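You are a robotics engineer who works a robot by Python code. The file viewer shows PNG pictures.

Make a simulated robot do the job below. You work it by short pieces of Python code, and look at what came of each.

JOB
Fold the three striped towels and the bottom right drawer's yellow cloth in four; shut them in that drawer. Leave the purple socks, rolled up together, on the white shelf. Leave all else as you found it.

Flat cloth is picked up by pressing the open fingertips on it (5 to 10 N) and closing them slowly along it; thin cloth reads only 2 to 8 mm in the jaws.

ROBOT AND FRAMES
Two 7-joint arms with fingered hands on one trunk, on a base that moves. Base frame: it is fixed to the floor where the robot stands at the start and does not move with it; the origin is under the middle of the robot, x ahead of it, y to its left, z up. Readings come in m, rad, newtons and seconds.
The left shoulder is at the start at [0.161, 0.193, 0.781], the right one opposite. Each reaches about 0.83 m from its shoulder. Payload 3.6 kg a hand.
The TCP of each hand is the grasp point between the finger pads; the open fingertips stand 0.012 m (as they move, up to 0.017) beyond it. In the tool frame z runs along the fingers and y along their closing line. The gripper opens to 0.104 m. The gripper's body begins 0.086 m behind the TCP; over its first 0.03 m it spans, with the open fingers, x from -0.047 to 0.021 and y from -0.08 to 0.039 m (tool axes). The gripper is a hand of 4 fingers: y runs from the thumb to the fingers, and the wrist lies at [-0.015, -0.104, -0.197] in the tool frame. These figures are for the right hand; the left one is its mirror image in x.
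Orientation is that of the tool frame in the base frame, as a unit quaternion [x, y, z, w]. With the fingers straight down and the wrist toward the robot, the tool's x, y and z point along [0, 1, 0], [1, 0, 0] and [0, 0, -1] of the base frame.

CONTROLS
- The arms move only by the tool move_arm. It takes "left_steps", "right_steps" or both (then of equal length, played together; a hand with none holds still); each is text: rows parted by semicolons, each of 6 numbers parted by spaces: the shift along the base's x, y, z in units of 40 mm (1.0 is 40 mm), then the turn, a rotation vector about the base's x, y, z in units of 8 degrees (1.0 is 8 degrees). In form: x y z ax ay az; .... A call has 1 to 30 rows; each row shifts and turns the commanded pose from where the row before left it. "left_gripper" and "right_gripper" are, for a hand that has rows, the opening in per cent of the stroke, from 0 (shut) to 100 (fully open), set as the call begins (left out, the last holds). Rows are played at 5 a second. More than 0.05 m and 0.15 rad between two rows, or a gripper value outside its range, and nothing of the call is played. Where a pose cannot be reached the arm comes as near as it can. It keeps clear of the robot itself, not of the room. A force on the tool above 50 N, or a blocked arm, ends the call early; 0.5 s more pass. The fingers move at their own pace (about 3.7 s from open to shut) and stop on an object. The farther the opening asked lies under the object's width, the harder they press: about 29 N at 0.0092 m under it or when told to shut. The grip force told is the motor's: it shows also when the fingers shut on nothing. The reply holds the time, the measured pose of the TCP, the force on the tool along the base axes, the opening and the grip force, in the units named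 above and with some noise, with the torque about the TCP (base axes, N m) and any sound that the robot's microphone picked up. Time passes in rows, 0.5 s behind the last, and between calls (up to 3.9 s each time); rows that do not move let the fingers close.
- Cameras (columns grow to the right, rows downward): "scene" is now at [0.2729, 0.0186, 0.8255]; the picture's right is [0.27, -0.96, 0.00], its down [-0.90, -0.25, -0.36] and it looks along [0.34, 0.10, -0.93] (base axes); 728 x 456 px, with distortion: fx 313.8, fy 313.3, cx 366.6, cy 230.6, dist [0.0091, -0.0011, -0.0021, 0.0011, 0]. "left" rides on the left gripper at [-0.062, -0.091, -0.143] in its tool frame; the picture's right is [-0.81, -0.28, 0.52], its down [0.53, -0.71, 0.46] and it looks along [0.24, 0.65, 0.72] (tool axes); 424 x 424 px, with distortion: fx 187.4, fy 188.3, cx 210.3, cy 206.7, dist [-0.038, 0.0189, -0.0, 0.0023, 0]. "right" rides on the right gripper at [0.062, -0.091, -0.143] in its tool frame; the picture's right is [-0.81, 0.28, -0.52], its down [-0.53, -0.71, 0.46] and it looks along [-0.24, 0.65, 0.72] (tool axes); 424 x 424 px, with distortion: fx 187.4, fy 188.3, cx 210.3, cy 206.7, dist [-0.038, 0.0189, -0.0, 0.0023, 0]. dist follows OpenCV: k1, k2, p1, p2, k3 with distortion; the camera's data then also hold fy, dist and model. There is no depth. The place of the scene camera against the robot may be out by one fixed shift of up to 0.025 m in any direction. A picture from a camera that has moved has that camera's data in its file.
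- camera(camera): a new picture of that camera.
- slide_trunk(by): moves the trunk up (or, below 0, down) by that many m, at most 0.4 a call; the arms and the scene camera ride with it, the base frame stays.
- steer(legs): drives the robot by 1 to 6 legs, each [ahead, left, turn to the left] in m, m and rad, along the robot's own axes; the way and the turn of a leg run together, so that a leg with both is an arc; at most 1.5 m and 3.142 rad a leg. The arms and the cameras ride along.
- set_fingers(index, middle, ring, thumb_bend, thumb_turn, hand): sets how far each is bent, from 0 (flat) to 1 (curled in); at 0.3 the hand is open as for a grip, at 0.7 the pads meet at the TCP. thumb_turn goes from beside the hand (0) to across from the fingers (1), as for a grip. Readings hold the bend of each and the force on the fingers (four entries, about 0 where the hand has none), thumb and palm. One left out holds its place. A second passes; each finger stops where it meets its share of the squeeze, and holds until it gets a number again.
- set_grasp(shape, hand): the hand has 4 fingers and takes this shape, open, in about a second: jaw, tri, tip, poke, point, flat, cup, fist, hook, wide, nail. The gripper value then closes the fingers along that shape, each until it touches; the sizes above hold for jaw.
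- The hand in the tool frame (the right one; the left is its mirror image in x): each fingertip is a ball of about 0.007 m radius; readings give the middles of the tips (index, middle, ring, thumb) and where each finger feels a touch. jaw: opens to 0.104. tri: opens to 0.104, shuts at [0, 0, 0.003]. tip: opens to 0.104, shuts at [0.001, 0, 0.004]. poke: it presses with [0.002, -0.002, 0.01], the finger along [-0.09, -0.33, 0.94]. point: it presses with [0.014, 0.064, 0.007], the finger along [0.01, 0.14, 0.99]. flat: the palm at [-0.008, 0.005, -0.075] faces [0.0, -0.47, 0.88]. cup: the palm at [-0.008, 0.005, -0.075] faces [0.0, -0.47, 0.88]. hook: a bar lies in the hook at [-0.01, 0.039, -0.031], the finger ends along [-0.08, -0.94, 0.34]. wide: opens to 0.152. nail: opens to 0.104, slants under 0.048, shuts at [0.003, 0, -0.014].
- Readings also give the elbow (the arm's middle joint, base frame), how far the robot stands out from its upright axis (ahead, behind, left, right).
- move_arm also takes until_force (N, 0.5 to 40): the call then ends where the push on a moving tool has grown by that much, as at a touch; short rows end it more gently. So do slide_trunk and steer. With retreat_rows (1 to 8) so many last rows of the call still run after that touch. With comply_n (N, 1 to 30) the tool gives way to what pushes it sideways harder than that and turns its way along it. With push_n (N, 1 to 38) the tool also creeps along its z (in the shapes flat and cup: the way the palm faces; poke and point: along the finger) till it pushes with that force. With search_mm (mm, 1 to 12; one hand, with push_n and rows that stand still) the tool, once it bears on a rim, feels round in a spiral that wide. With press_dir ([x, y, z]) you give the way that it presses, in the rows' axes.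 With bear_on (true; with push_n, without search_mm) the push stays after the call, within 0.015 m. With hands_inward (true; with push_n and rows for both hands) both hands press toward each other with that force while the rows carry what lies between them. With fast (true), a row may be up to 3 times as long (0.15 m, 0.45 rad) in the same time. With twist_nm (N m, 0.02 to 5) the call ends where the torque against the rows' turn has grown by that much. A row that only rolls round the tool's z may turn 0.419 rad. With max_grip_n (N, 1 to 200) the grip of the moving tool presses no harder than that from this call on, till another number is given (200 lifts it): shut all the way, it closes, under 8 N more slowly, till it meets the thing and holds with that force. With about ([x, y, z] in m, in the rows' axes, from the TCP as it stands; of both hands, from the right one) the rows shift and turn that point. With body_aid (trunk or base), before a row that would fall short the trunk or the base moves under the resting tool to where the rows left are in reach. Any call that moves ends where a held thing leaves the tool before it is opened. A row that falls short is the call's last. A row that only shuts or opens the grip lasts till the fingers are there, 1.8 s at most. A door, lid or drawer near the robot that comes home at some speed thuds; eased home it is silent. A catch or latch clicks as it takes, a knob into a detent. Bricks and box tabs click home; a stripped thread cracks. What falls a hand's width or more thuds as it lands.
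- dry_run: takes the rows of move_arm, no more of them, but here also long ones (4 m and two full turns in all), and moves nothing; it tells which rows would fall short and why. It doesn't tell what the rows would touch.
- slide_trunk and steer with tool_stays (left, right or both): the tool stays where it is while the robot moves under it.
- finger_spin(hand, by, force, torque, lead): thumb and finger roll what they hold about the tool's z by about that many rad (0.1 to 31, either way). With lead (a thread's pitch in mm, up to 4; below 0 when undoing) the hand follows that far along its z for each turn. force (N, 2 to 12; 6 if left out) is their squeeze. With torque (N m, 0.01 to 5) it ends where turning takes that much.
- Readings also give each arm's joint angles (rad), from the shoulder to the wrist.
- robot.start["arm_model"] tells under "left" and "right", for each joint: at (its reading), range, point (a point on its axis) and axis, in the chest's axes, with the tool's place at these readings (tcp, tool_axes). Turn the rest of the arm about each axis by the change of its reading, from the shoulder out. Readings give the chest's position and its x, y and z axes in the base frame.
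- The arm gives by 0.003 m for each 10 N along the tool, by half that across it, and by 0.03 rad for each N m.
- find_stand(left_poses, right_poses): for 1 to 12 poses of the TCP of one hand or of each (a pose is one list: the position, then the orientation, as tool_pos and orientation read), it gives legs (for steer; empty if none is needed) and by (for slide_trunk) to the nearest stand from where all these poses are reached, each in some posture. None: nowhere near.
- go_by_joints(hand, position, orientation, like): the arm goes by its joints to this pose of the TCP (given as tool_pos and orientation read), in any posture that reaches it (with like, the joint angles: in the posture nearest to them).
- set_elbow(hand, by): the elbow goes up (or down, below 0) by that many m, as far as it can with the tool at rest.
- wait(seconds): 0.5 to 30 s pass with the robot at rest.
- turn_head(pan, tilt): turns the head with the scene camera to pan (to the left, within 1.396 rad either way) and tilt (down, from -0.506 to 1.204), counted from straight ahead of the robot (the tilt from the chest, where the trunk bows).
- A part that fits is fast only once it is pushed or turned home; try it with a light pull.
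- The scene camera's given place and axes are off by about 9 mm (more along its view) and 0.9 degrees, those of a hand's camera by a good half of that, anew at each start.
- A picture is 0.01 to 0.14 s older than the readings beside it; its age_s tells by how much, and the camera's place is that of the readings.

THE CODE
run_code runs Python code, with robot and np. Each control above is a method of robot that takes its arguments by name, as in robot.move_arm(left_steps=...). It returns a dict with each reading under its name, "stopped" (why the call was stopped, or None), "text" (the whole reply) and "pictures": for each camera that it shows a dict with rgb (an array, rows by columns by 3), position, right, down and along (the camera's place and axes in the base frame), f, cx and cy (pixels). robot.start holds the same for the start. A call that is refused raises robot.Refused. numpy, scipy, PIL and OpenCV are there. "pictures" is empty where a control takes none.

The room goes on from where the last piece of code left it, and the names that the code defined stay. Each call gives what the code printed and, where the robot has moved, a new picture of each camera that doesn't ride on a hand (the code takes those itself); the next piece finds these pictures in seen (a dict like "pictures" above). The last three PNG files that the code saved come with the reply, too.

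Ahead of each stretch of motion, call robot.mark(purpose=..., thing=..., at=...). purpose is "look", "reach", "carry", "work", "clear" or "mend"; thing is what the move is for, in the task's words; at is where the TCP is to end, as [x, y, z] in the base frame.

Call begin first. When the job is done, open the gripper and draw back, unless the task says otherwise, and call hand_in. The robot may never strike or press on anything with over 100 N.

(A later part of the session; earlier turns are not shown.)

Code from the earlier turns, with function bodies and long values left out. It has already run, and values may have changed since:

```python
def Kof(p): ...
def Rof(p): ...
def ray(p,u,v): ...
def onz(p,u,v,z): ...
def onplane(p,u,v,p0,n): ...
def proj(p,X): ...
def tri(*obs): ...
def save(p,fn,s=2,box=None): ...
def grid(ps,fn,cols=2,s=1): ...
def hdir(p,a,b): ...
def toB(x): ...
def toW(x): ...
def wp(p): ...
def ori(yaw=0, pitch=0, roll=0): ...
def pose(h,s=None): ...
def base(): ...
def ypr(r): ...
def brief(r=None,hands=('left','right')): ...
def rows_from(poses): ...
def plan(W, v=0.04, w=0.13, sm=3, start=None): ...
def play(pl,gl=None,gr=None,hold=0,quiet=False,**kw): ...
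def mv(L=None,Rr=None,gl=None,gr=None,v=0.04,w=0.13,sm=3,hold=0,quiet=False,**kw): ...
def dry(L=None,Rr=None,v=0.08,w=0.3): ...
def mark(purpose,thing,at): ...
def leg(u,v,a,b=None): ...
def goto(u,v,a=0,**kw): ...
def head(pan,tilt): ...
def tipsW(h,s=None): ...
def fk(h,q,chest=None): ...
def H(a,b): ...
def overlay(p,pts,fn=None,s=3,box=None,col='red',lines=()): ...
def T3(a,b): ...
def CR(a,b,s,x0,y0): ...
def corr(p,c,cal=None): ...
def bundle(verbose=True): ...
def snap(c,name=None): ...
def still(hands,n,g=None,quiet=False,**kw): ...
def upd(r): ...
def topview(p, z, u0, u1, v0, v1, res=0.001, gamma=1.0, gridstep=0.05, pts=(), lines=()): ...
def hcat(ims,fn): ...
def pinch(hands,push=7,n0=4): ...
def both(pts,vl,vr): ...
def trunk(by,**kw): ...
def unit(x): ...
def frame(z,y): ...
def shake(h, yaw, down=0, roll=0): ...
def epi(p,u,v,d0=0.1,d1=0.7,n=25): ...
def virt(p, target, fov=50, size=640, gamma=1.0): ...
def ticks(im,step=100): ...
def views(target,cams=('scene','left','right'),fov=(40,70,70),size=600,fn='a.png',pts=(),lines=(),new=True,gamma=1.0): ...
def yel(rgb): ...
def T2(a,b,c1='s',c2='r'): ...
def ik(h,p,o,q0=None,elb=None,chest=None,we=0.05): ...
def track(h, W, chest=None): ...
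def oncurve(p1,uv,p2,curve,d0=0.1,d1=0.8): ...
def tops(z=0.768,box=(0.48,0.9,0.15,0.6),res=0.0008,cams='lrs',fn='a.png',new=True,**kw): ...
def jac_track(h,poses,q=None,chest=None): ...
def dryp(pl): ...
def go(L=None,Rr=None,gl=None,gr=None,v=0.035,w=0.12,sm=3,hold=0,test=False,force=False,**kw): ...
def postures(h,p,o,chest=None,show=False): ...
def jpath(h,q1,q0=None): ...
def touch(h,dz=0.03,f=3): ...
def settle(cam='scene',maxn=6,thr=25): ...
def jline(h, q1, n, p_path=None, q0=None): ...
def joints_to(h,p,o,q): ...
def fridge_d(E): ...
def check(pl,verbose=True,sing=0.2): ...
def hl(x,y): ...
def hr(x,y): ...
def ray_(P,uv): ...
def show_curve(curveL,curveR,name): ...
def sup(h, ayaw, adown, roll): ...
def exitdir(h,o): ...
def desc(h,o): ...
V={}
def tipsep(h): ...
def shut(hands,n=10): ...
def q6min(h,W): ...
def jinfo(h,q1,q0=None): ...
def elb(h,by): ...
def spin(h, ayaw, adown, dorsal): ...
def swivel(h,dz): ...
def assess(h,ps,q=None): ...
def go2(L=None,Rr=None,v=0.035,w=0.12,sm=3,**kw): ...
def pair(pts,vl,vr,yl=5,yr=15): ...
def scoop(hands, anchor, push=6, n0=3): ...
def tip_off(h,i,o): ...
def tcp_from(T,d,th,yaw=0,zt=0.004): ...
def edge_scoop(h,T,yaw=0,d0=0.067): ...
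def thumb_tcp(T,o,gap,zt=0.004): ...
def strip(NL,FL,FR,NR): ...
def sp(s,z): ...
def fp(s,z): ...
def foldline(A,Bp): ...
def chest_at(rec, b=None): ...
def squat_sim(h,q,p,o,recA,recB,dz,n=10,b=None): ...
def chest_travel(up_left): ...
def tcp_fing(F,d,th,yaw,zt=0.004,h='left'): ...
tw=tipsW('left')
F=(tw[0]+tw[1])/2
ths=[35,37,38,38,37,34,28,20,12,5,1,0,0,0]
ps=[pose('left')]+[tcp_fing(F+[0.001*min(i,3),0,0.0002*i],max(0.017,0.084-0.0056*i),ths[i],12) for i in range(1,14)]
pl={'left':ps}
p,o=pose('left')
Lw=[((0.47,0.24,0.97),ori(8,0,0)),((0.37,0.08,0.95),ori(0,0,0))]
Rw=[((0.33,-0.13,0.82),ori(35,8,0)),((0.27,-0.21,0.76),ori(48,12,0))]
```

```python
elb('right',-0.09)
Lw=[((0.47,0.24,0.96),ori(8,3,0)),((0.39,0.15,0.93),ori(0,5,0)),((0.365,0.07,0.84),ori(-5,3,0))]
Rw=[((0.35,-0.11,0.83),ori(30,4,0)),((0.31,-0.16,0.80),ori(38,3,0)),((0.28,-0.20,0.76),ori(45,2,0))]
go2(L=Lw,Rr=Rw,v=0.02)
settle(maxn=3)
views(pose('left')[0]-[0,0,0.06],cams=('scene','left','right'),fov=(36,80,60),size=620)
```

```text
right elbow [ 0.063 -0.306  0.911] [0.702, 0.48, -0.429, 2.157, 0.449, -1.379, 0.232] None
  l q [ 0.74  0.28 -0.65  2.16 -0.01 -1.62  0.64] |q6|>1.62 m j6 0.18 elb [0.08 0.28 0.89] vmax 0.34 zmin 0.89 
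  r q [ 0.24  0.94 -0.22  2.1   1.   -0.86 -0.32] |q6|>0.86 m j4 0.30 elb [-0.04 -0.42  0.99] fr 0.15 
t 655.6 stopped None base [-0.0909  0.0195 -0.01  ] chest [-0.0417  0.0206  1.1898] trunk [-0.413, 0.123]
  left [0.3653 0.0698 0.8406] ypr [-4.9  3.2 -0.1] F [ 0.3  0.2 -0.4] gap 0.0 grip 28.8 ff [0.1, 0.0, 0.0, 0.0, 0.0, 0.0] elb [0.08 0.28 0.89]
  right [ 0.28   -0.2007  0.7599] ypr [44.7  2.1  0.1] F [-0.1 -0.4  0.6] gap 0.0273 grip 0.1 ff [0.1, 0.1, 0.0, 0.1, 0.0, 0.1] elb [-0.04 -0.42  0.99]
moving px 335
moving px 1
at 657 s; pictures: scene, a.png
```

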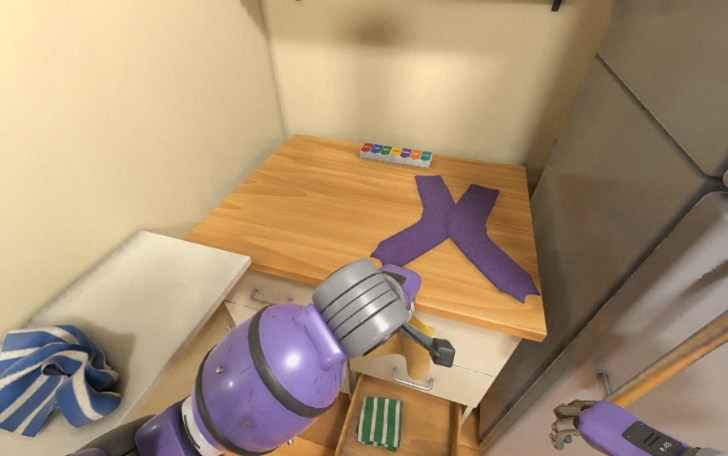

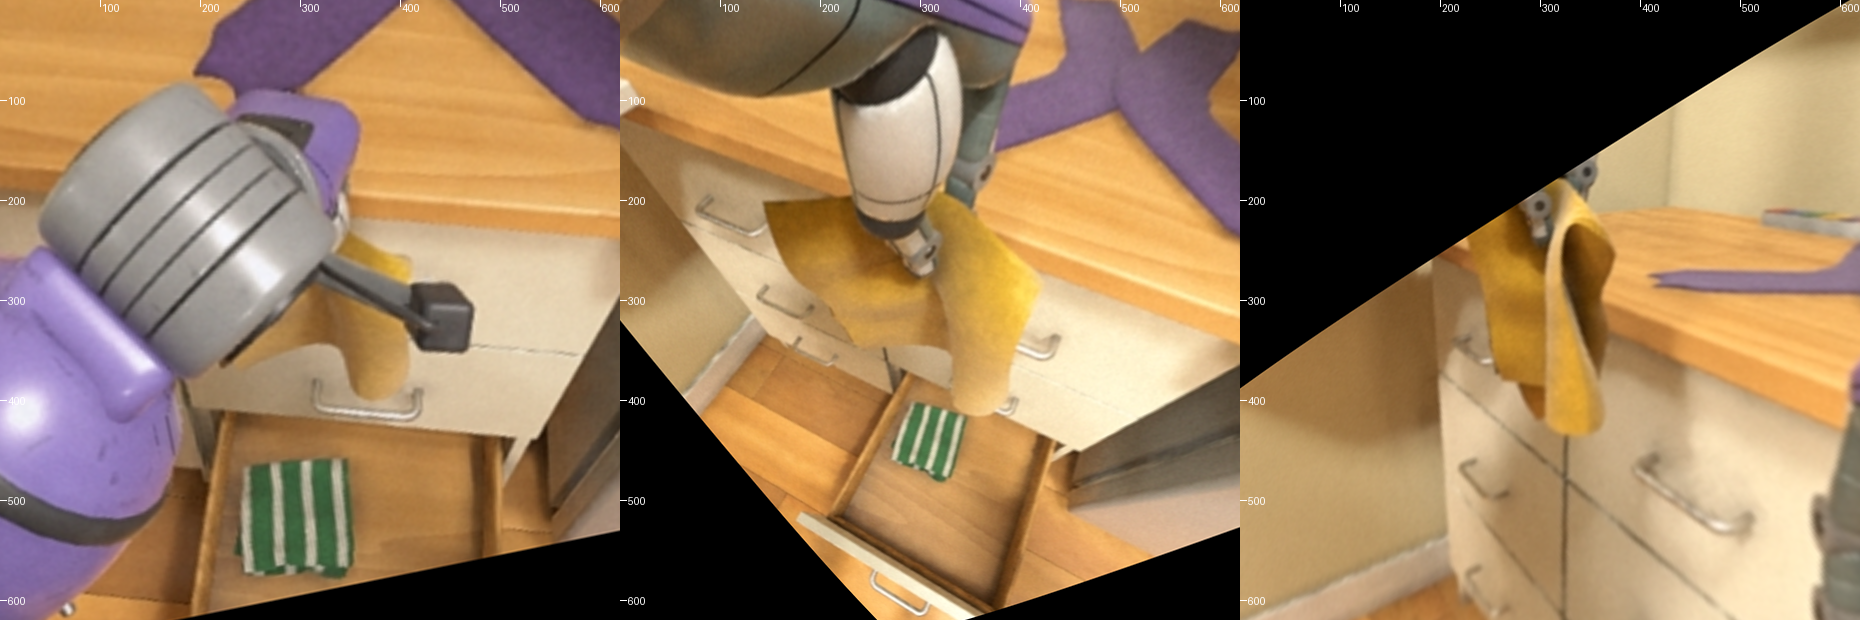

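```python
trunk(-0.40)
head(0.0,1.1)
vR=-0.058
Lw=[((0.345,-0.03,0.33),ori(-3,0,0)),((0.34,vR,0.285),ori(0,0,0)),((0.345,vR,0.252),ori(0,0,0)),((0.42,vR,0.18),ori(0,-4,0)),((0.475,vR,0.146),ori(0,-8,0))]
go2(L=Lw,v=[0.025,0.02,0.012,0.012,0.012],hold=1)
views([0.42,vR,0.13],cams=('scene','left','right'),fov=(24,80,45),size=600)
```

```text
t 662.4 stopped None base [-0.0909  0.0195 -0.01  ] chest [0.056  0.0199 0.7963] trunk [-0.013, 0.523]
  left [0.3644 0.0697 0.4407] ypr [-4.9  2.7 -0.4] F [ 0.2  0.2 -0.5] gap 0.0 grip 29.7 ff [0.0, 0.0, 0.0, 0.1, 0.0, 0.0] elb [0.1  0.28 0.48]
  right [ 0.2802 -0.2002  0.3609] ypr [44.7  2.   0.1] F [ 0.2 -0.5  0.4] gap 0.0273 grip 0.0 ff [0.0, 0.0, 0.0, 0.1, 0.0, 0.0] elb [ 0.   -0.46  0.67]
[0.5, 0.29, 0.34, 0.56] [0.6676, 0.0866, -0.7394]
  l q [ 1.3  -0.26 -0.8   0.52 -0.33 -0.72  1.07] |q6|>0.72 m j4 0.09 elb [0.22 0.11 0.53] vmax 0.28 zmin 0.47 
t 670.8 stopped None base [-0.0909  0.0195 -0.01  ] chest [0.0558 0.02   0.7964] trunk [-0.013, 0.523]
  left [ 0.4748 -0.0575  0.1469] ypr [-0.2 -7.8  0.2] F [-0.8  0.3  1.9] gap 0.0 grip 28.7 ff [0.0, 0.1, 0.0, 0.0, 0.1, 0.0] elb [0.25 0.13 0.54]
at 671 s; pictures: scene, a.png
```

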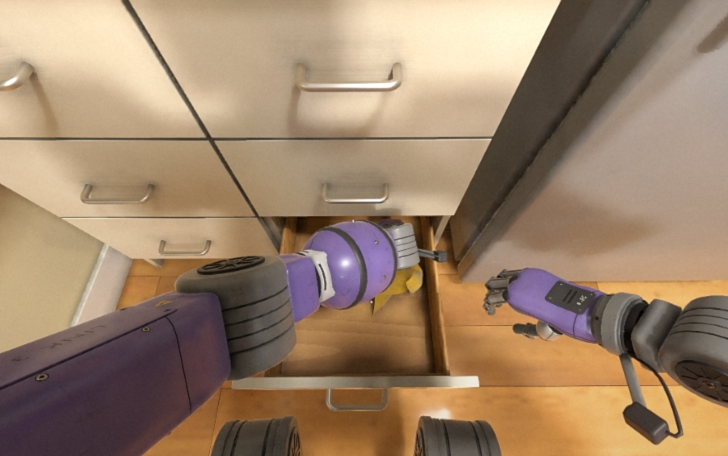

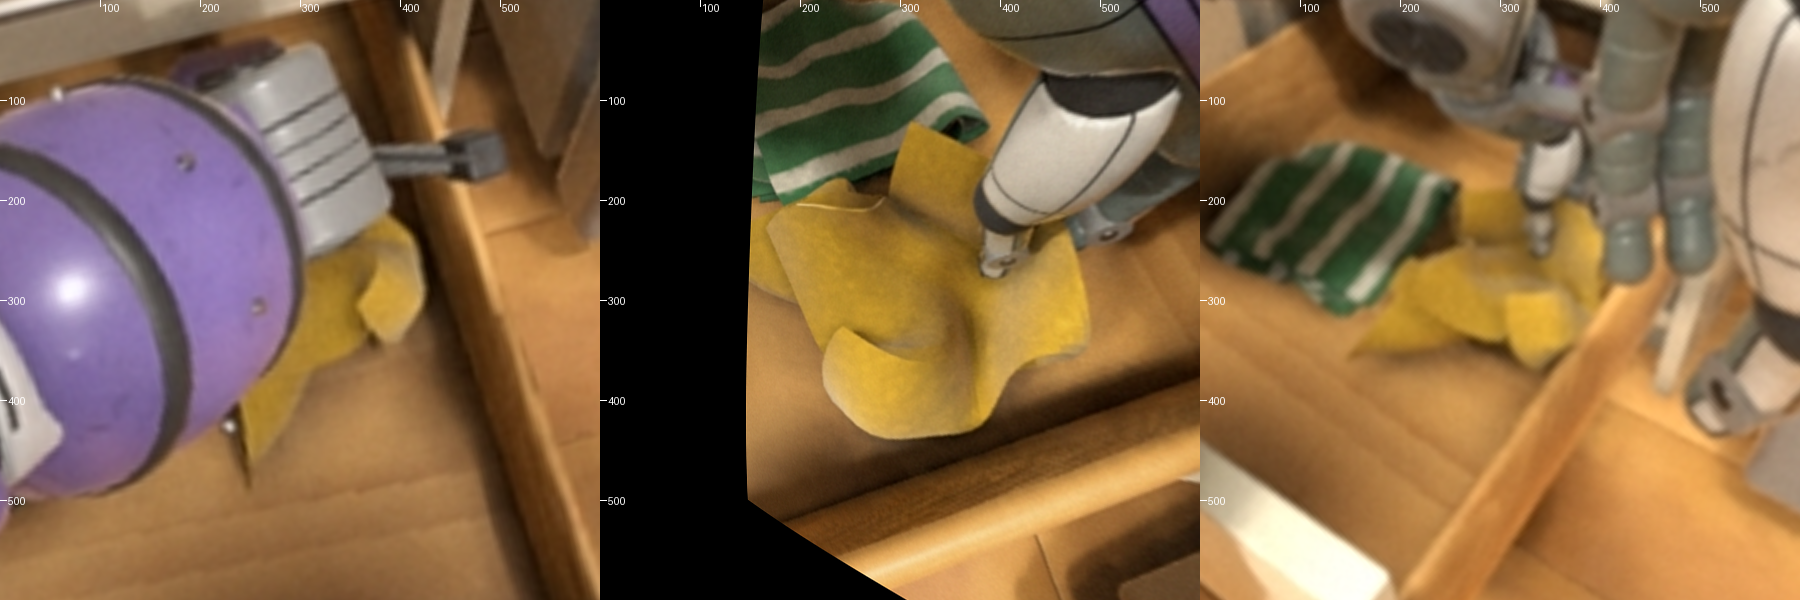

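```python
go2(L=[((0.507,vR,0.15),ori(0,2,0))],v=0.007,sm=2)
mark('clear','yellow cloth',(0.36,0.17,0.32))
go2(L=[((0.515,vR,0.148),ori(0,4,0))],gl=36,v=0.002,sm=1,hold=3)
go2(L=[((0.50,vR,0.185),ori(0,4,0)),((0.42,vR+0.02,0.23),None),((0.36,0.08,0.31),ori(0,5,0)),((0.34,0.17,0.33),ori(0,8,0))],v=[0.01,0.025,0.03,0.03])
tops(0.127,box=(0.25,0.60,-0.15,0.20),res=0.0006,cams='slr')
```

```text
l q [ 1.47 -0.29 -1.53  0.3  -0.11 -0.59  1.62] |q6|>0.59 m j2 0.11 elb [0.24 0.09 0.55] vmax 0.12 zmin 0.54 
t 673.0 stopped None base [-0.0909  0.0195 -0.01  ] chest [0.0559 0.0199 0.796 ] trunk [-0.013, 0.523]
  left [ 0.5074 -0.0577  0.1492] ypr [ 0.   1.9 -0.1] F [-0.8  0.1  1.4] gap 0.0 grip 29.4 ff [0.0, 0.0, 0.0, 0.1, 0.0, 0.0] elb [0.24 0.09 0.55]
  l q [ 1.44 -0.31 -1.38  0.24 -0.31 -0.55  1.66] |q6|>0.55 m j2 0.09 elb [0.24 0.09 0.55] vmax 0.09 zmin 0.55 
DRY: left hand would fall short: row 3 (row 3: the arm is stretched; short by 0.004 m and 0.017 rad; no clear posture reaches the last pose from here; it does with the base 0.1 m ahead and 0.0 to the left; with body_aid the robot looks for a place from which the rows are in reach)
Traceback (most recent call last):
  File "code208", line 4, in <module>
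    go2(L=[((0.515,vR,0.148),ori(0,4,0))],gl=36,v=0.002,sm=1,hold=3)
    ~~~^^^^^^^^^^^^^^^^^^^^^^^^^^^^^^^^^^^^^^^^^^^^^^^^^^^^^^^^^^^^^
  File "code127", line 28, in go2
    return go(L=L,Rr=Rr,v=v,w=w,sm=sm,**kw)
  File "code64", line 44, in go
    if not (a and b) and not force: raise RuntimeError('not played')
                                    ^^^^^^^^^^^^^^^^^^^^^^^^^^^^^^^^
RuntimeError: not played
at 673 s; pictures: scene
```

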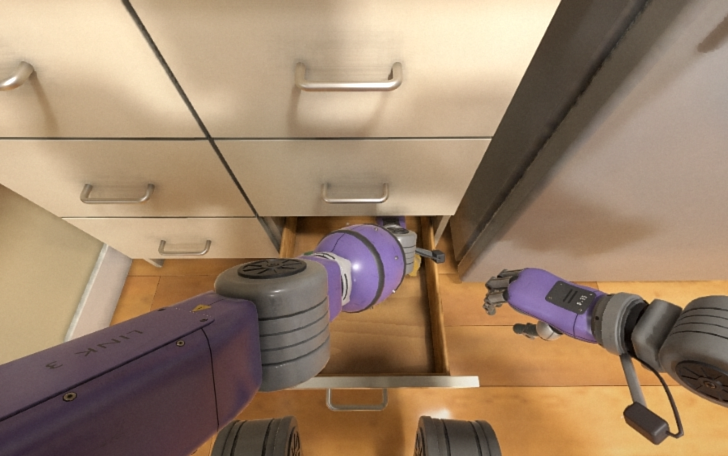

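```python
views([0.46,vR,0.13],cams=('left','right'),fov=(80,45),size=500,fn='b.png')
still(['left'],6,g=45,quiet=True)
go2(L=[((0.50,vR,0.19),ori(0,4,0)),((0.42,vR+0.02,0.235),None),((0.36,0.08,0.31),ori(0,5,0)),((0.34,0.17,0.33),ori(0,8,0))],v=[0.01,0.025,0.03,0.03])
tops(0.127,box=(0.25,0.60,-0.15,0.20),res=0.0006,cams='slr')
```

```text
l q [ 1.36  0.98 -1.63  2.28 -0.32 -1.33  1.69] |q6|>0.64 m j2 0.15 elb [0.17 0.45 0.61] vmax 0.45 zmin 0.52 
t 679.5 stopped None base [-0.0909  0.0195 -0.01  ] chest [0.056  0.0198 0.7963] trunk [-0.013, 0.523]
  left [0.3395 0.1692 0.3301] ypr [-0.1  7.8 -0. ] F [ 0.5 -0.4 -0.2] gap 0.0471 grip 0.0 ff [0.1, 0.2, 0.0, 0.1, 0.0, 0.0] elb [0.17 0.45 0.61]
at 680 s; pictures: scene, b.png, a.png
```

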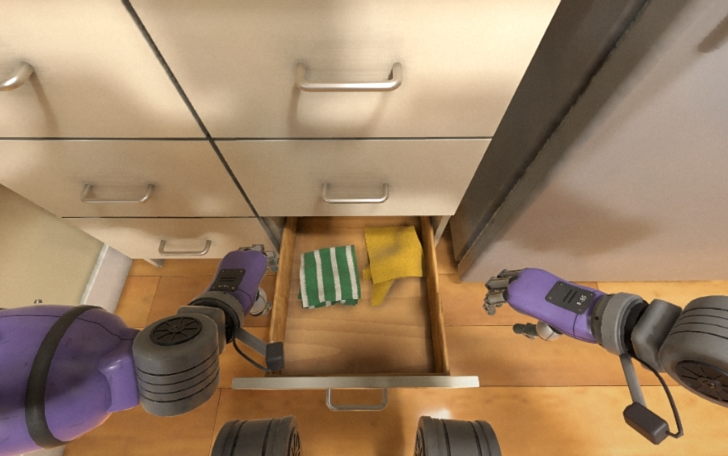

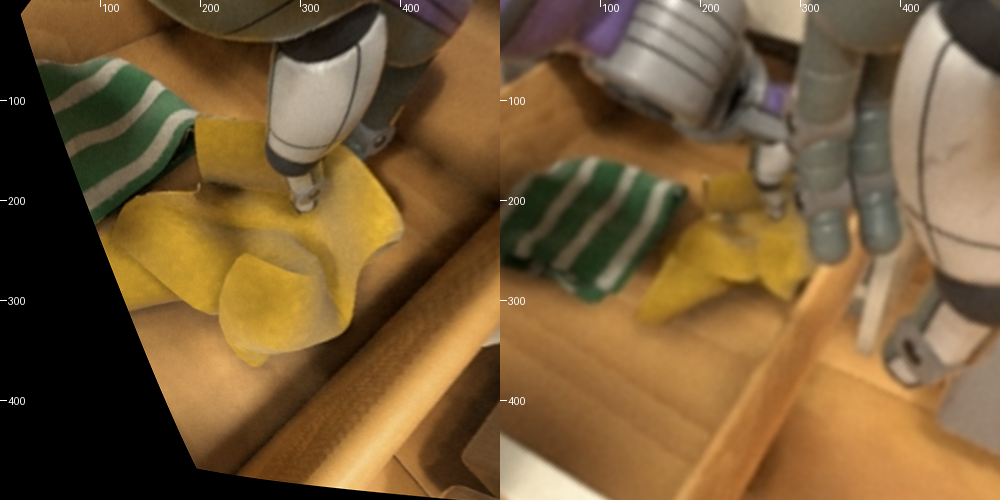

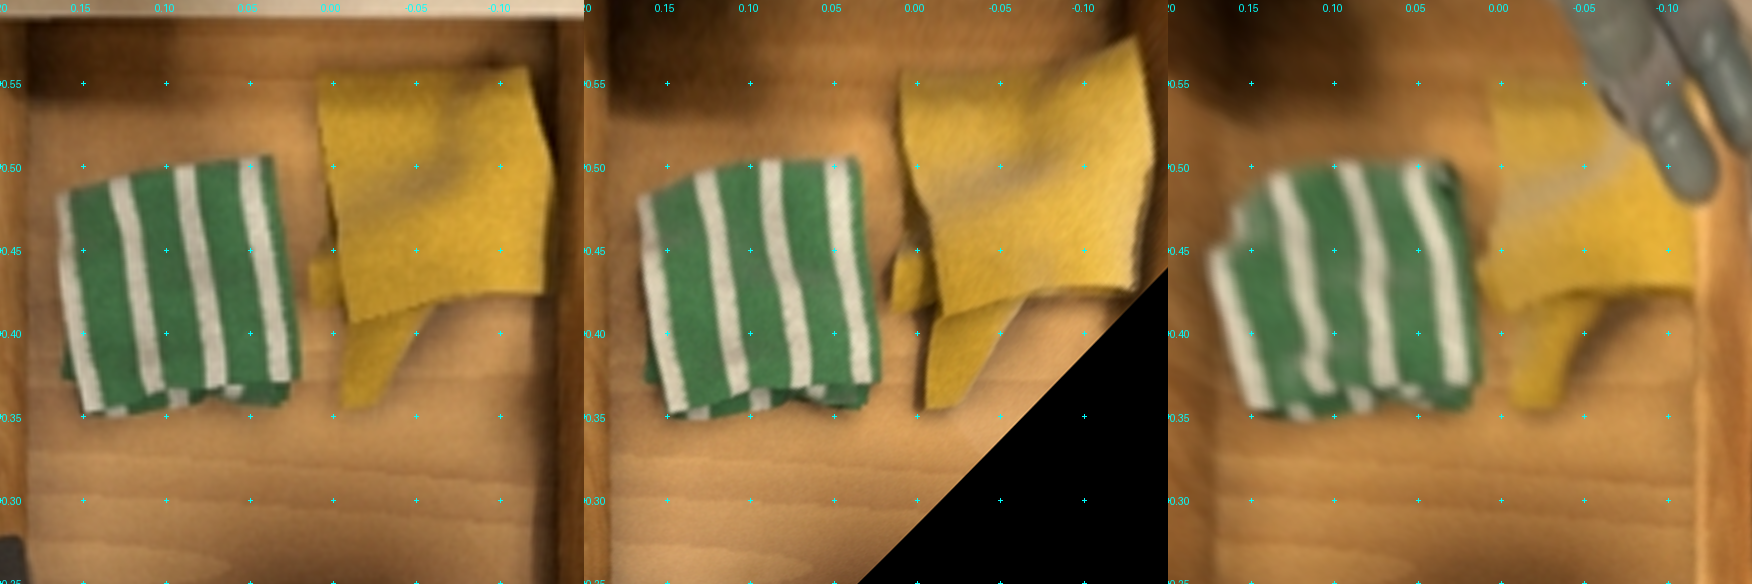

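```python
views([0.41,-0.015,0.135],cams=('scene','left','right'),fov=(12,26,24),size=620,new=False,gamma=0.8)
```

```text
at 680 s; pictures: a.png
```

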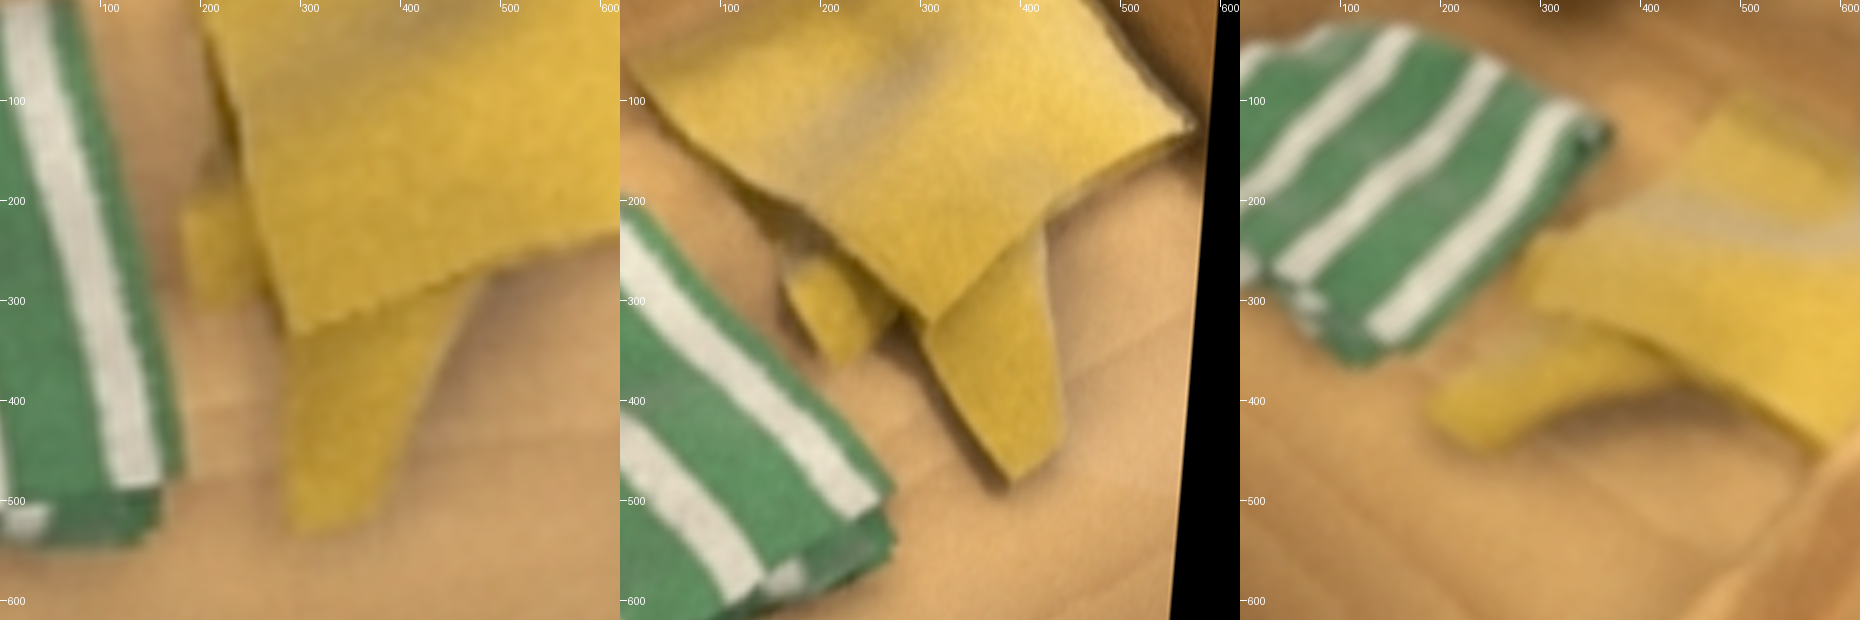

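```python
print('top',tri((V['s'],293,338),(V['l'],313,322),(V['r'],287,305)))
print('prot',tri((V['s'],292,533),(V['l'],392,483),(V['r'],185,408)))
print('prot2',tri((V['s'],372,522),(V['l'],441,445),(V['r'],250,452)))
print('left',tri((V['s'],190,312),(V['l'],217,368)))
print('left2',tri((V['s'],185,205),(V['l'],170,285)))
for q in [(400,297),(490,268),(600,238)]: print('edge',oncurve(V['s'],q,V['l'],[(313,322),(370,268),(425,220),(500,168),(575,128)])[:1])
for q in [(265,240),(245,150),(215,30)]: print('side',oncurve(V['s'],q,V['l'],[(313,322),(250,260),(185,205),(110,172),(50,120),(10,70)])[:1])
```

```text
top (array([ 0.4022, -0.0108,  0.1408]), [0.0013, 0.0005, 0.0009])
prot (array([ 0.3567, -0.0055,  0.1246]), [0.0009, 0.0011, 0.0019])
prot2 (array([ 0.3615, -0.0272,  0.1147]), [0.003, 0.0004, 0.003])
left (array([0.416 , 0.0144, 0.1222]), [0.0008, 0.0008])
left2 (array([0.4415, 0.0133, 0.133 ]), [0.0001, 0.0001])
edge [(array([ 0.4083, -0.0373,  0.143 ]), np.float64(0.2))]
edge [(array([ 0.414 , -0.0606,  0.1415]), np.float64(0.5))]
edge [(array([ 0.4223, -0.0902,  0.1319]), np.float64(0.2))]
side [(array([ 0.4248, -0.0055,  0.1482]), np.float64(0.9))]
side [(array([ 0.4504, -0.003 ,  0.1448]), np.float64(0.4))]
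side [(array([0.493 , 0.0012, 0.1232]), np.float64(0.9))]
at 680 s; pictures: none, as the robot has not moved
```

```python
mark('mend','yellow cloth',(0.478,-0.05,0.135))
Rw=[((0.35,-0.12,0.33),ori(20,2,0)),((0.41,-0.055,0.24),ori(0,1,0)),((0.476,-0.05,0.175),ori(0,1,0))]
go2(Rr=Rw,gr=75,v=0.03)
touch(['right'],0.05,2)
pinch(['right'],6,3)
views([0.46,-0.05,0.14],cams=('left','right'),fov=(50,80),size=500)
```

```text
r q [ 0.89 -0.03 -0.34  1.26 -0.33 -0.71  0.52] |q6|>0.63 m j4 0.19 elb [ 0.11 -0.16  0.47] fr 0.18 
t 682.6 stopped None base [-0.0909  0.0195 -0.01  ] chest [0.056  0.0199 0.7961] trunk [-0.013, 0.523]
  right [ 0.4761 -0.0505  0.1748] ypr [ 0.3  1.  -0.2] F [ 0.2 -0.9  0.2] gap 0.0814 grip 0.0 ff [0.0, 0.0, 0.1, 0.1, 0.0, 0.0] elb [ 0.14 -0.2   0.48]
t 688.9 stopped None base [-0.0909  0.0195 -0.01  ] chest [0.0558 0.02   0.7962] trunk [-0.013, 0.523]
  right [ 0.4779 -0.0497  0.138 ] ypr [ 0.3  1.3 -0.1] F [ 1.5 -1.   6.2] gap 0.0133 grip 29.4 ff [0.1, 0.0, 0.0, 0.0, 0.0, 0.1] elb [ 0.15 -0.18  0.48]
  tipsep right [0.0191 0.0163]
at 689 s; pictures: scene, a.png
```

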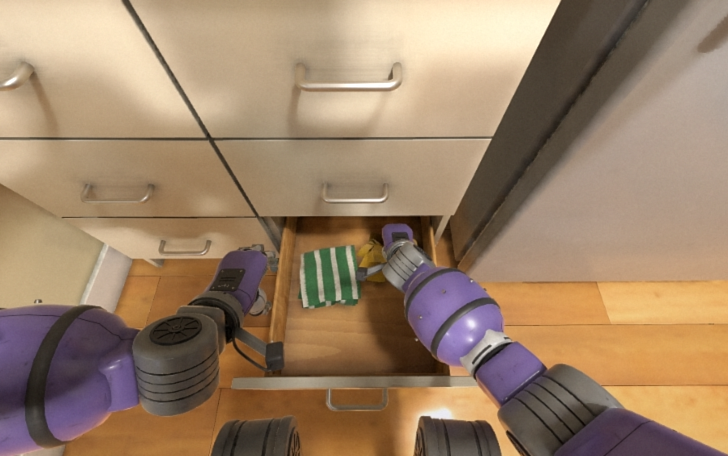

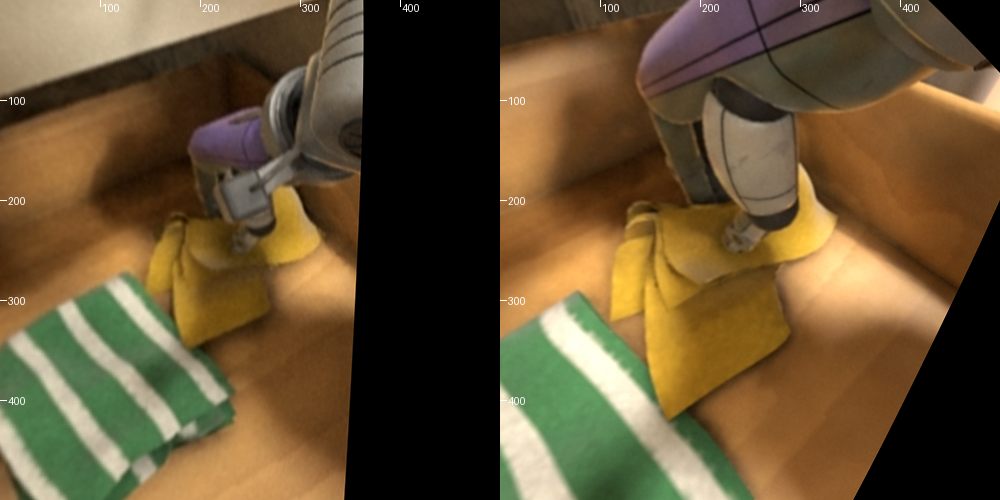

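```python
mark('mend','yellow cloth',(0.37,-0.08,0.42))
go2(Rr=[((0.46,-0.062,0.19),None),((0.40,-0.07,0.29),None),((0.37,-0.08,0.42),ori(0,3,0))],v=0.02)
settle(maxn=3); print(tipsep('right'))
views([0.37,-0.06,0.34],cams=('scene','left','right'),fov=(40,70,90),size=620)
```

```text
r q [ 0.73  0.36 -0.56  2.43 -0.17 -1.58  0.63] |q6|>0.64 m j4 0.08 elb [ 0.06 -0.27  0.48] fr 0.17 
t 693.1 stopped None base [-0.0909  0.0195 -0.01  ] chest [0.056  0.0199 0.7961] trunk [-0.013, 0.523]
  right [ 0.3679 -0.08    0.4158] ypr [-0.1  2.5 -0.1] F [ 0.1 -1.1 -0.2] gap 0.0073 grip 29.1 ff [0.1, 0.1, 0.0, 0.0, 0.1, 0.0] elb [ 0.06 -0.27  0.48]
moving px 105
moving px 7400
moving px 0
[0.0201 0.0149 0.0101]
at 695 s; pictures: scene, a.png
```

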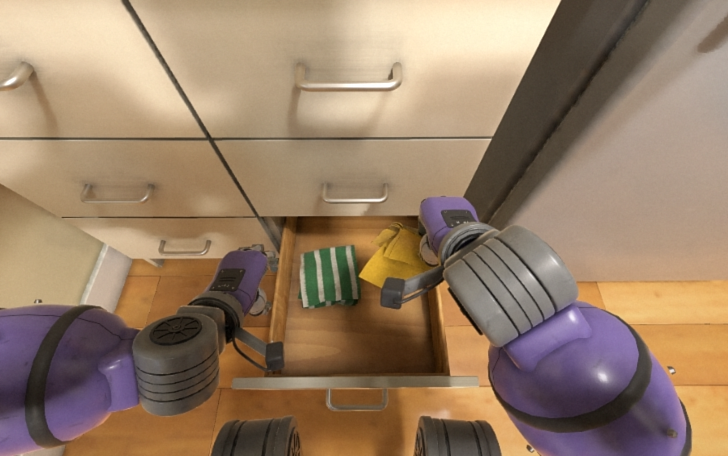

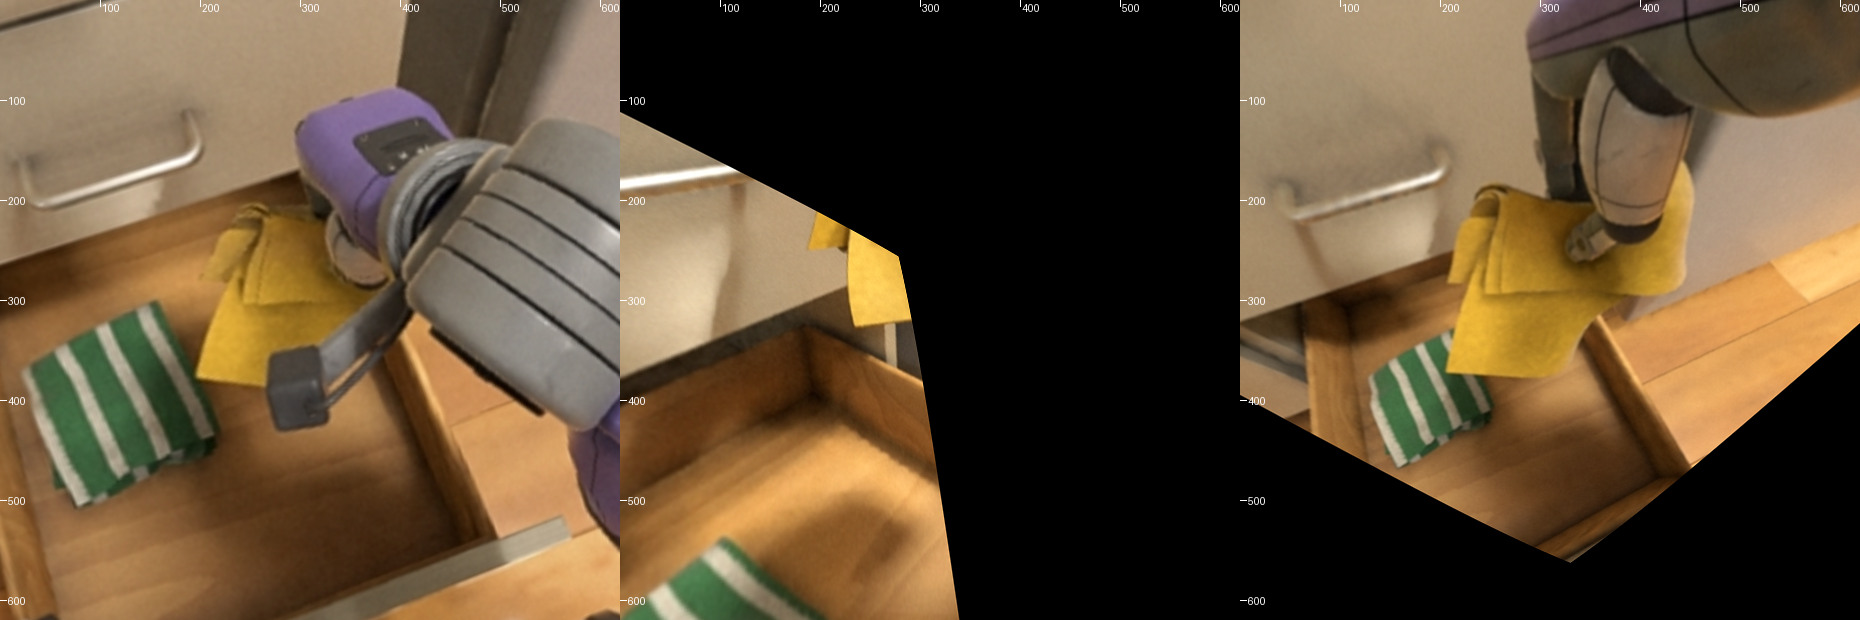

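```python
mark('reach','bottom right drawer',(0.15,0.10,0.283))
elb('left',-0.13)
go2(L=[((0.34,0.13,0.365),ori(0,10,0))],gl=8,v=0.02)
goto(-0.32,0.04,0.0)
head(0.0,1.0)
Lw=[((0.115,0.12,0.34),ori(0,14,0)),((0.14,0.10,0.283),ori(0,20,0))]
go2(L=Lw+[((0.335,0.10,0.27),ori(0,38,0))],test=True)
go2(L=Lw,v=0.02)
```

```text
>> left hand out of reach, approached as far as the arm can: row 1
left elbow [-0.049  0.316  0.511] [0.318, 0.363, -0.318, 2.278, -0.257, -0.986, 0.583] None
  l q [ 0.34  0.26 -0.42  2.36 -0.39 -1.09  0.55] |q6|>1.00 m j4 0.15 elb [-0.05  0.28  0.5 ] vmax 0.31 zmin 0.50 
t 699.0 stopped None base [-0.0909  0.0195 -0.01  ] chest [0.056  0.0199 0.7962] trunk [-0.013, 0.523]
  left [0.3396 0.13   0.3646] ypr [-0.   9.8 -0. ] F [0.4 0.  0. ] gap 0.0096 grip 0.1 ff [0.0, 0.0, 0.0, 0.1, 0.0, 0.0] elb [-0.05  0.28  0.5 ]
t 700.8 stopped None base [-0.3172  0.0406  0.002 ] chest [-0.169   0.0419  0.7962] trunk [-0.013, 0.523]
  left [0.1136 0.1551 0.3644] ypr [0.5 9.8 0. ] F [0.4 0.  0. ] gap 0.0065 grip 0.1 ff [0.0, 0.0, 0.0, 0.0, 0.1, 0.1] elb [-0.28  0.3   0.5 ]
  right [ 0.1439 -0.055   0.4163] ypr [ 0.4  2.6 -0. ] F [ 0.2 -0.9  0. ] gap 0.0073 grip 28.8 ff [0.1, 0.0, 0.1, 0.0, 0.1, 0.1] elb [-0.16 -0.25  0.48]
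  l q [ 0.84 -0.13 -0.22  1.23 -1.8  -0.26  1.74] |q6|>0.17 m j4 0.18 elb [-0.13  0.19  0.47] vmax 0.29 zmin 0.47 ['SING']
test False True
  l q [ 0.35  0.06 -0.45  1.92 -0.82 -0.62  0.82] |q6|>0.62 m j4 0.17 elb [-0.28  0.24  0.49] vmax 0.30 zmin 0.49 
t 705.3 stopped None base [-0.3154  0.0393 -0.001 ] chest [-0.1695  0.0419  0.7958] trunk [-0.013, 0.523]
  left [0.1402 0.1001 0.2829] ypr [ 0.1 19.8  0. ] F [ 0.4 -0.2  0.2] gap 0.0065 grip 0.0 ff [0.0, 0.1, 0.0, 0.1, 0.1, 0.0] elb [-0.11  0.38  0.51]
at 705 s; pictures: scene
```

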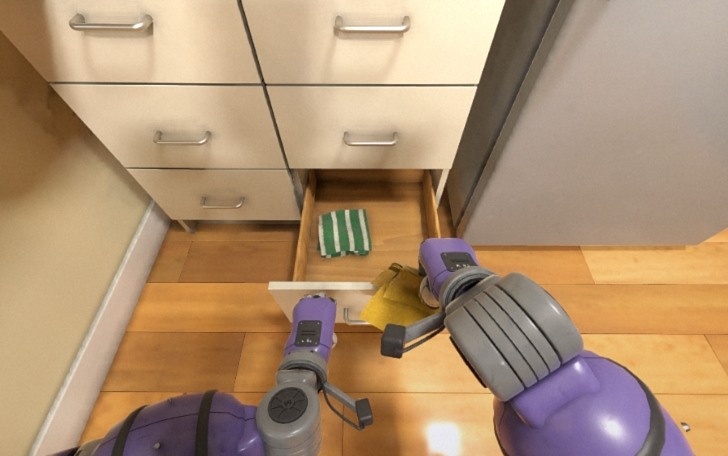

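```python
import inspect
print(brief())
```

```text
t 705.3 stopped None base [-0.3154  0.0393 -0.001 ] chest [-0.1695  0.0419  0.7958] trunk [-0.013, 0.523]
  left [0.1402 0.1001 0.2829] ypr [ 0.1 19.8  0. ] F [ 0.4 -0.2  0.2] gap 0.0065 grip 0.0 ff [0.0, 0.1, 0.0, 0.1, 0.1, 0.0] elb [-0.11  0.38  0.51]
  right [ 0.1432 -0.055   0.4163] ypr [ 0.4  2.6 -0. ] F [ 0.6 -1.2  0.4] gap 0.0073 grip 28.5 ff [0.0, 0.0, 0.0, 0.1, 0.0, 0.0] elb [-0.16 -0.25  0.48]
None
at 705 s; pictures: none, as the robot has not moved
```

```python
for p in (20,26,30,38):
    print(p, go2(L=[((0.335,0.10,0.27),ori(0,p))],test=True))
views((0.2,0.03,0.28),fov=(90,100,100),size=560)
```

```text
  l q [ 1.34  0.38 -1.21  1.38 -0.42 -0.9   1.49] |q6|>0.90 m j4 0.60 elb [-0.    0.32  0.52] vmax 0.38 zmin 0.51 
test True True
20 True
  l q [ 1.31  0.37 -1.23  1.35 -0.62 -0.89  1.63] |q6|>0.89 m j4 0.61 elb [-0.01  0.32  0.52] vmax 0.38 zmin 0.51 
test True True
26 True
  l q [ 1.29  0.36 -1.24  1.32 -0.75 -0.89  1.73] |q6|>0.89 m j4 0.61 elb [-0.02  0.32  0.51] vmax 0.38 zmin 0.51 
test True True
30 True
  l q [ 1.26  0.34 -1.27  1.24 -1.01 -0.92  1.94] |q6|>0.92 m j4 0.61 elb [-0.02  0.31  0.51] vmax 0.38 zmin 0.51 
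test True True
38 True
at 705 s; pictures: scene, a.png
```

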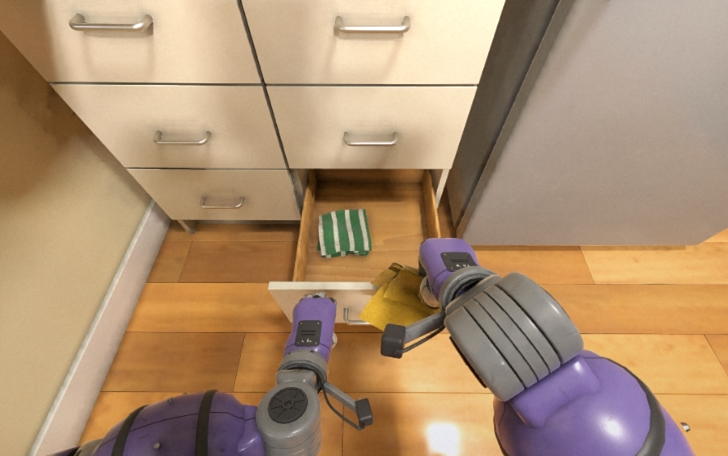

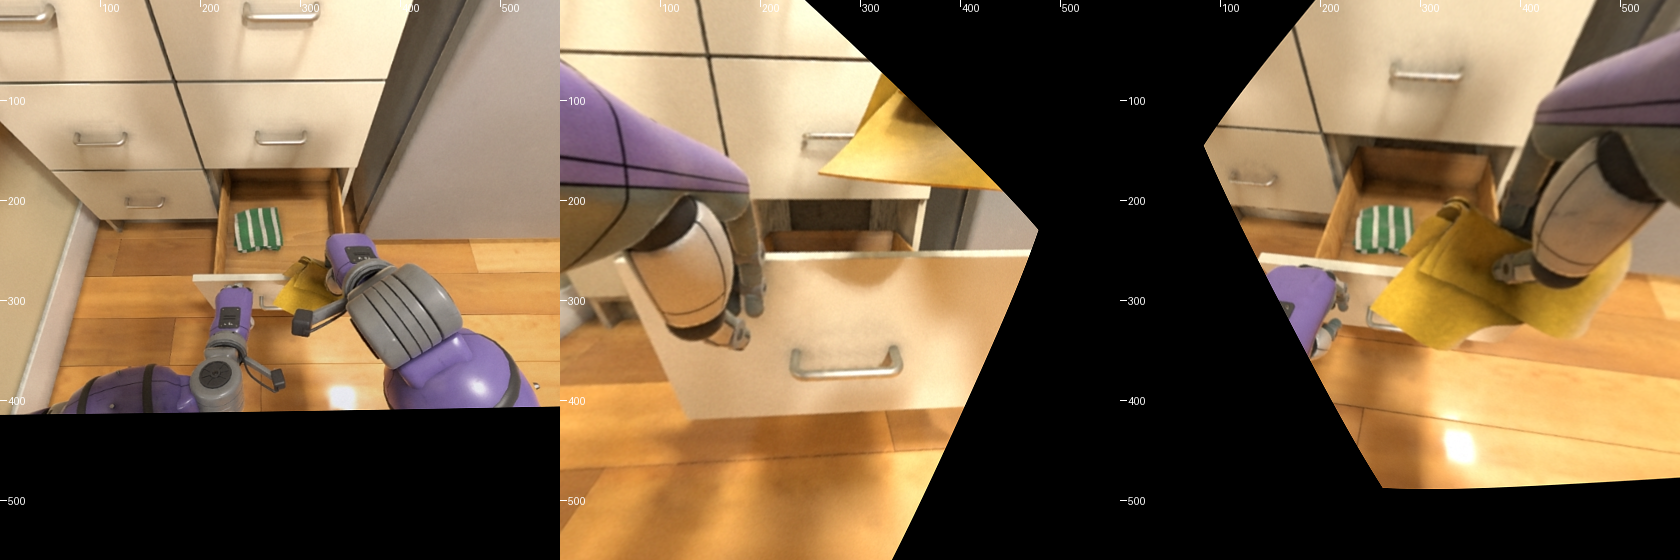

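```python
mark('work','shut the bottom right drawer',(0.459,0.10,0.27))
r=go2(L=[((0.16,0.10,0.278),ori(0,28)),((0.335,0.10,0.27),ori(0,32))],v=[0.02,0.025],until_force=25)
print(r['text'][-300:])
```

```text
l q [ 1.28  0.36 -1.25  1.31 -0.81 -0.9   1.78] |q6|>0.90 m j4 0.61 elb [-0.02  0.32  0.51] vmax 0.38 zmin 0.50 
t 713.6 stopped None base [-0.3154  0.0393 -0.001 ] chest [-0.1701  0.0419  0.7962] trunk [-0.013, 0.523]
  left [0.3302 0.0991 0.2714] ypr [ 0.2 32.5 -0.2] F [-12.    0.6   4.3] gap 0.0073 grip 0.0 ff [0.1, 12.7, 0.0, 0.1, 0.0, 0.0] elb [-0.02  0.32  0.51]
unk travel left (down, up): [-0.013, 0.523]
robot x, y, heading: [-0.3178, -0.0041, 0.136]
stands out: [0.68, 0.29, 0.35, 0.36]
chest position: [-0.1742, 0.0183, 0.7962]
chest axes: [[0.6672, 0.0937, -0.739], [-0.139, 0.9903, 0.0], [0.7318, 0.1028, 0.6737]]
head pan, tilt: [0.0, 1.0]
stops so far: 3
at 714 s; pictures: scene
```

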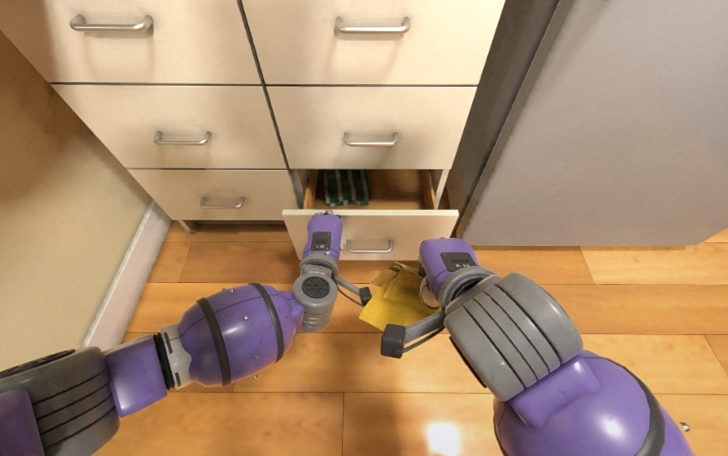

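```python
r=upd(robot.steer(legs=[[0.108,0,0]],until_force=20)); brief()
views((0.48,0.05,0.28),fov=(50,90,90),size=500)
```

```text
t 717.5 stopped None base [-0.2065  0.0431  0.006 ] chest [-0.0622  0.0422  0.7962] trunk [-0.013, 0.523]
  left [0.4381 0.0986 0.2714] ypr [ 0.1 32.5 -0.2] F [-10.4  -0.8   2.9] gap 0.007 grip 0.0 ff [0.1, 11.5, 0.1, 0.0, 0.1, 0.1] elb [0.09 0.32 0.51]
  right [ 0.2508 -0.0547  0.4165] ypr [ 0.4  2.7 -0.1] F [ 0.  -0.7 -0.1] gap 0.0073 grip 28.5 ff [0.0, 0.0, 0.1, 0.0, 0.0, 0.0] elb [-0.06 -0.25  0.48]
at 718 s; pictures: scene, a.png
```

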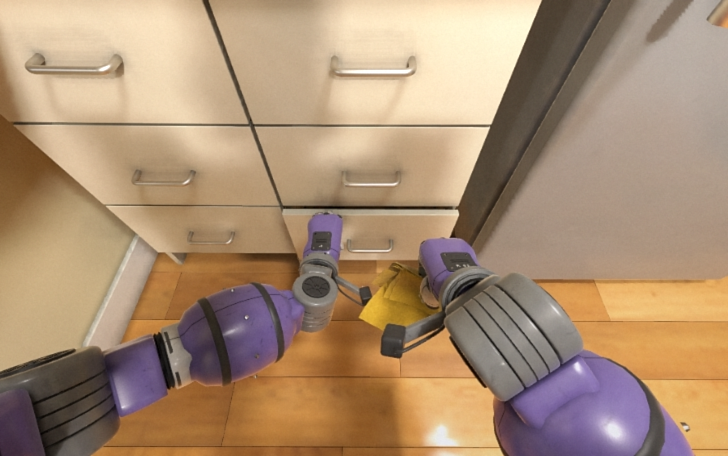

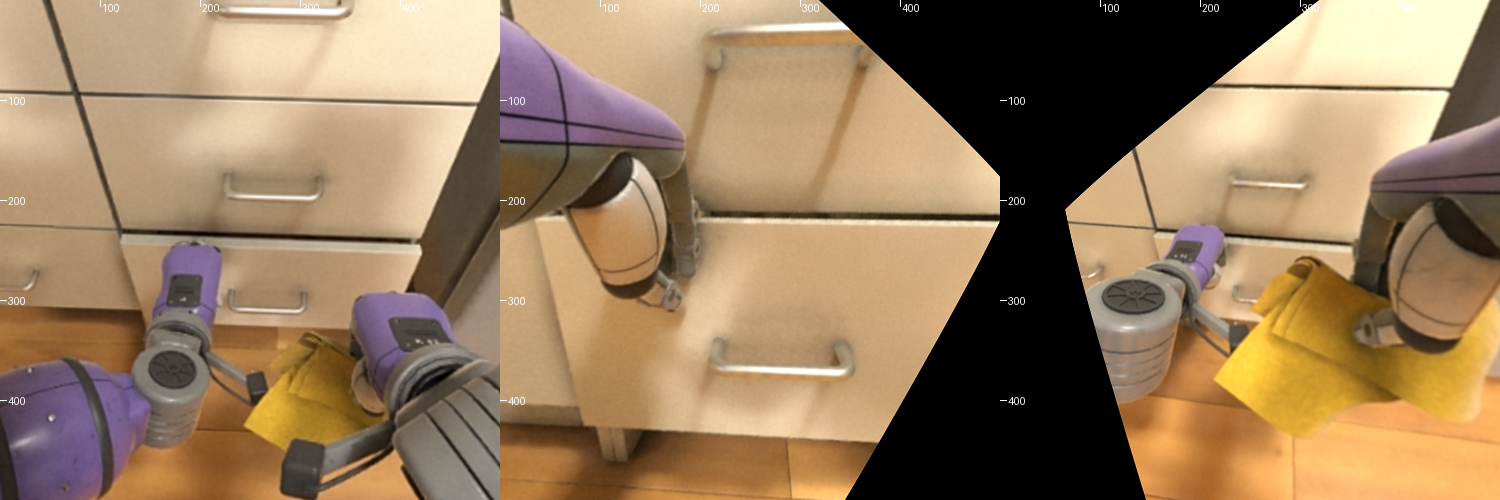

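```python
r=go(L=[((0.472,0.099,0.271),None)],v=0.004,sm=1,until_force=12)
print(r['text'][:600])
views((0.48,0.05,0.28),fov=(50,90,90),size=500)
```

```text
l q [ 1.35  0.31 -1.26  1.18 -0.81 -0.84  1.83] |q6|>0.84 m j2 0.71 elb [0.11 0.3  0.52] vmax 0.32 zmin 0.51 
>> heard: thud
t 719.7 stopped stopped in row 8 (left hand): the force on the tool changed by as much as was asked; the commanded pose now lies on the row's line, as far along as the tool got base [-0.2066  0.0431  0.006 ] chest [-0.0622  0.0422  0.7962] trunk [-0.013, 0.523]
  left [0.4554 0.0989 0.2703] ypr [ 0.3 32.7 -0.3] F [-7.2  1.   0.4] gap 0.0073 grip 0.1 ff [0.0, 7.9, 0.1, 0.0, 0.0, 0.0] elb [0.1  0.31 0.52]
t: 719.7
left_tool_pos: [0.4376, 0.1602, 0.2703]
left_orientation: [0.628, 0.725, 0.211, 0.186]
left_wrist_force: [-7.3, 0.0, 0.4]
left_torque: [0.04, -0.06, 0.19]
left_finger_gap: 0.0073
left_grasp_force: 0.1
left_shape: jaw
left_bend: [0.67, 0.64, 0.67, 0.67, 1.0]
left_finger forces: [0.0, 7.9, 0.1, 0.0, 0.0, 0.0]
left_fingertips: [[-0.0064, 0.0115, 0.004], [0.0107, 0.0136, 0.0043], [0.0273, 0.0108, -0.0003], [0.0002, -0.0129, 0.0031]]
left_touch: [-, [0.011, 0.0334, -0.0004], -, -]
left_joint angles: [1.307, 0.332, -1.253, 1.244, -0.826, -0.878, 1.817]
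left_elbow: [0.055, 0.321, 0.515]
righ
at 720 s; pictures: scene, a.png
```

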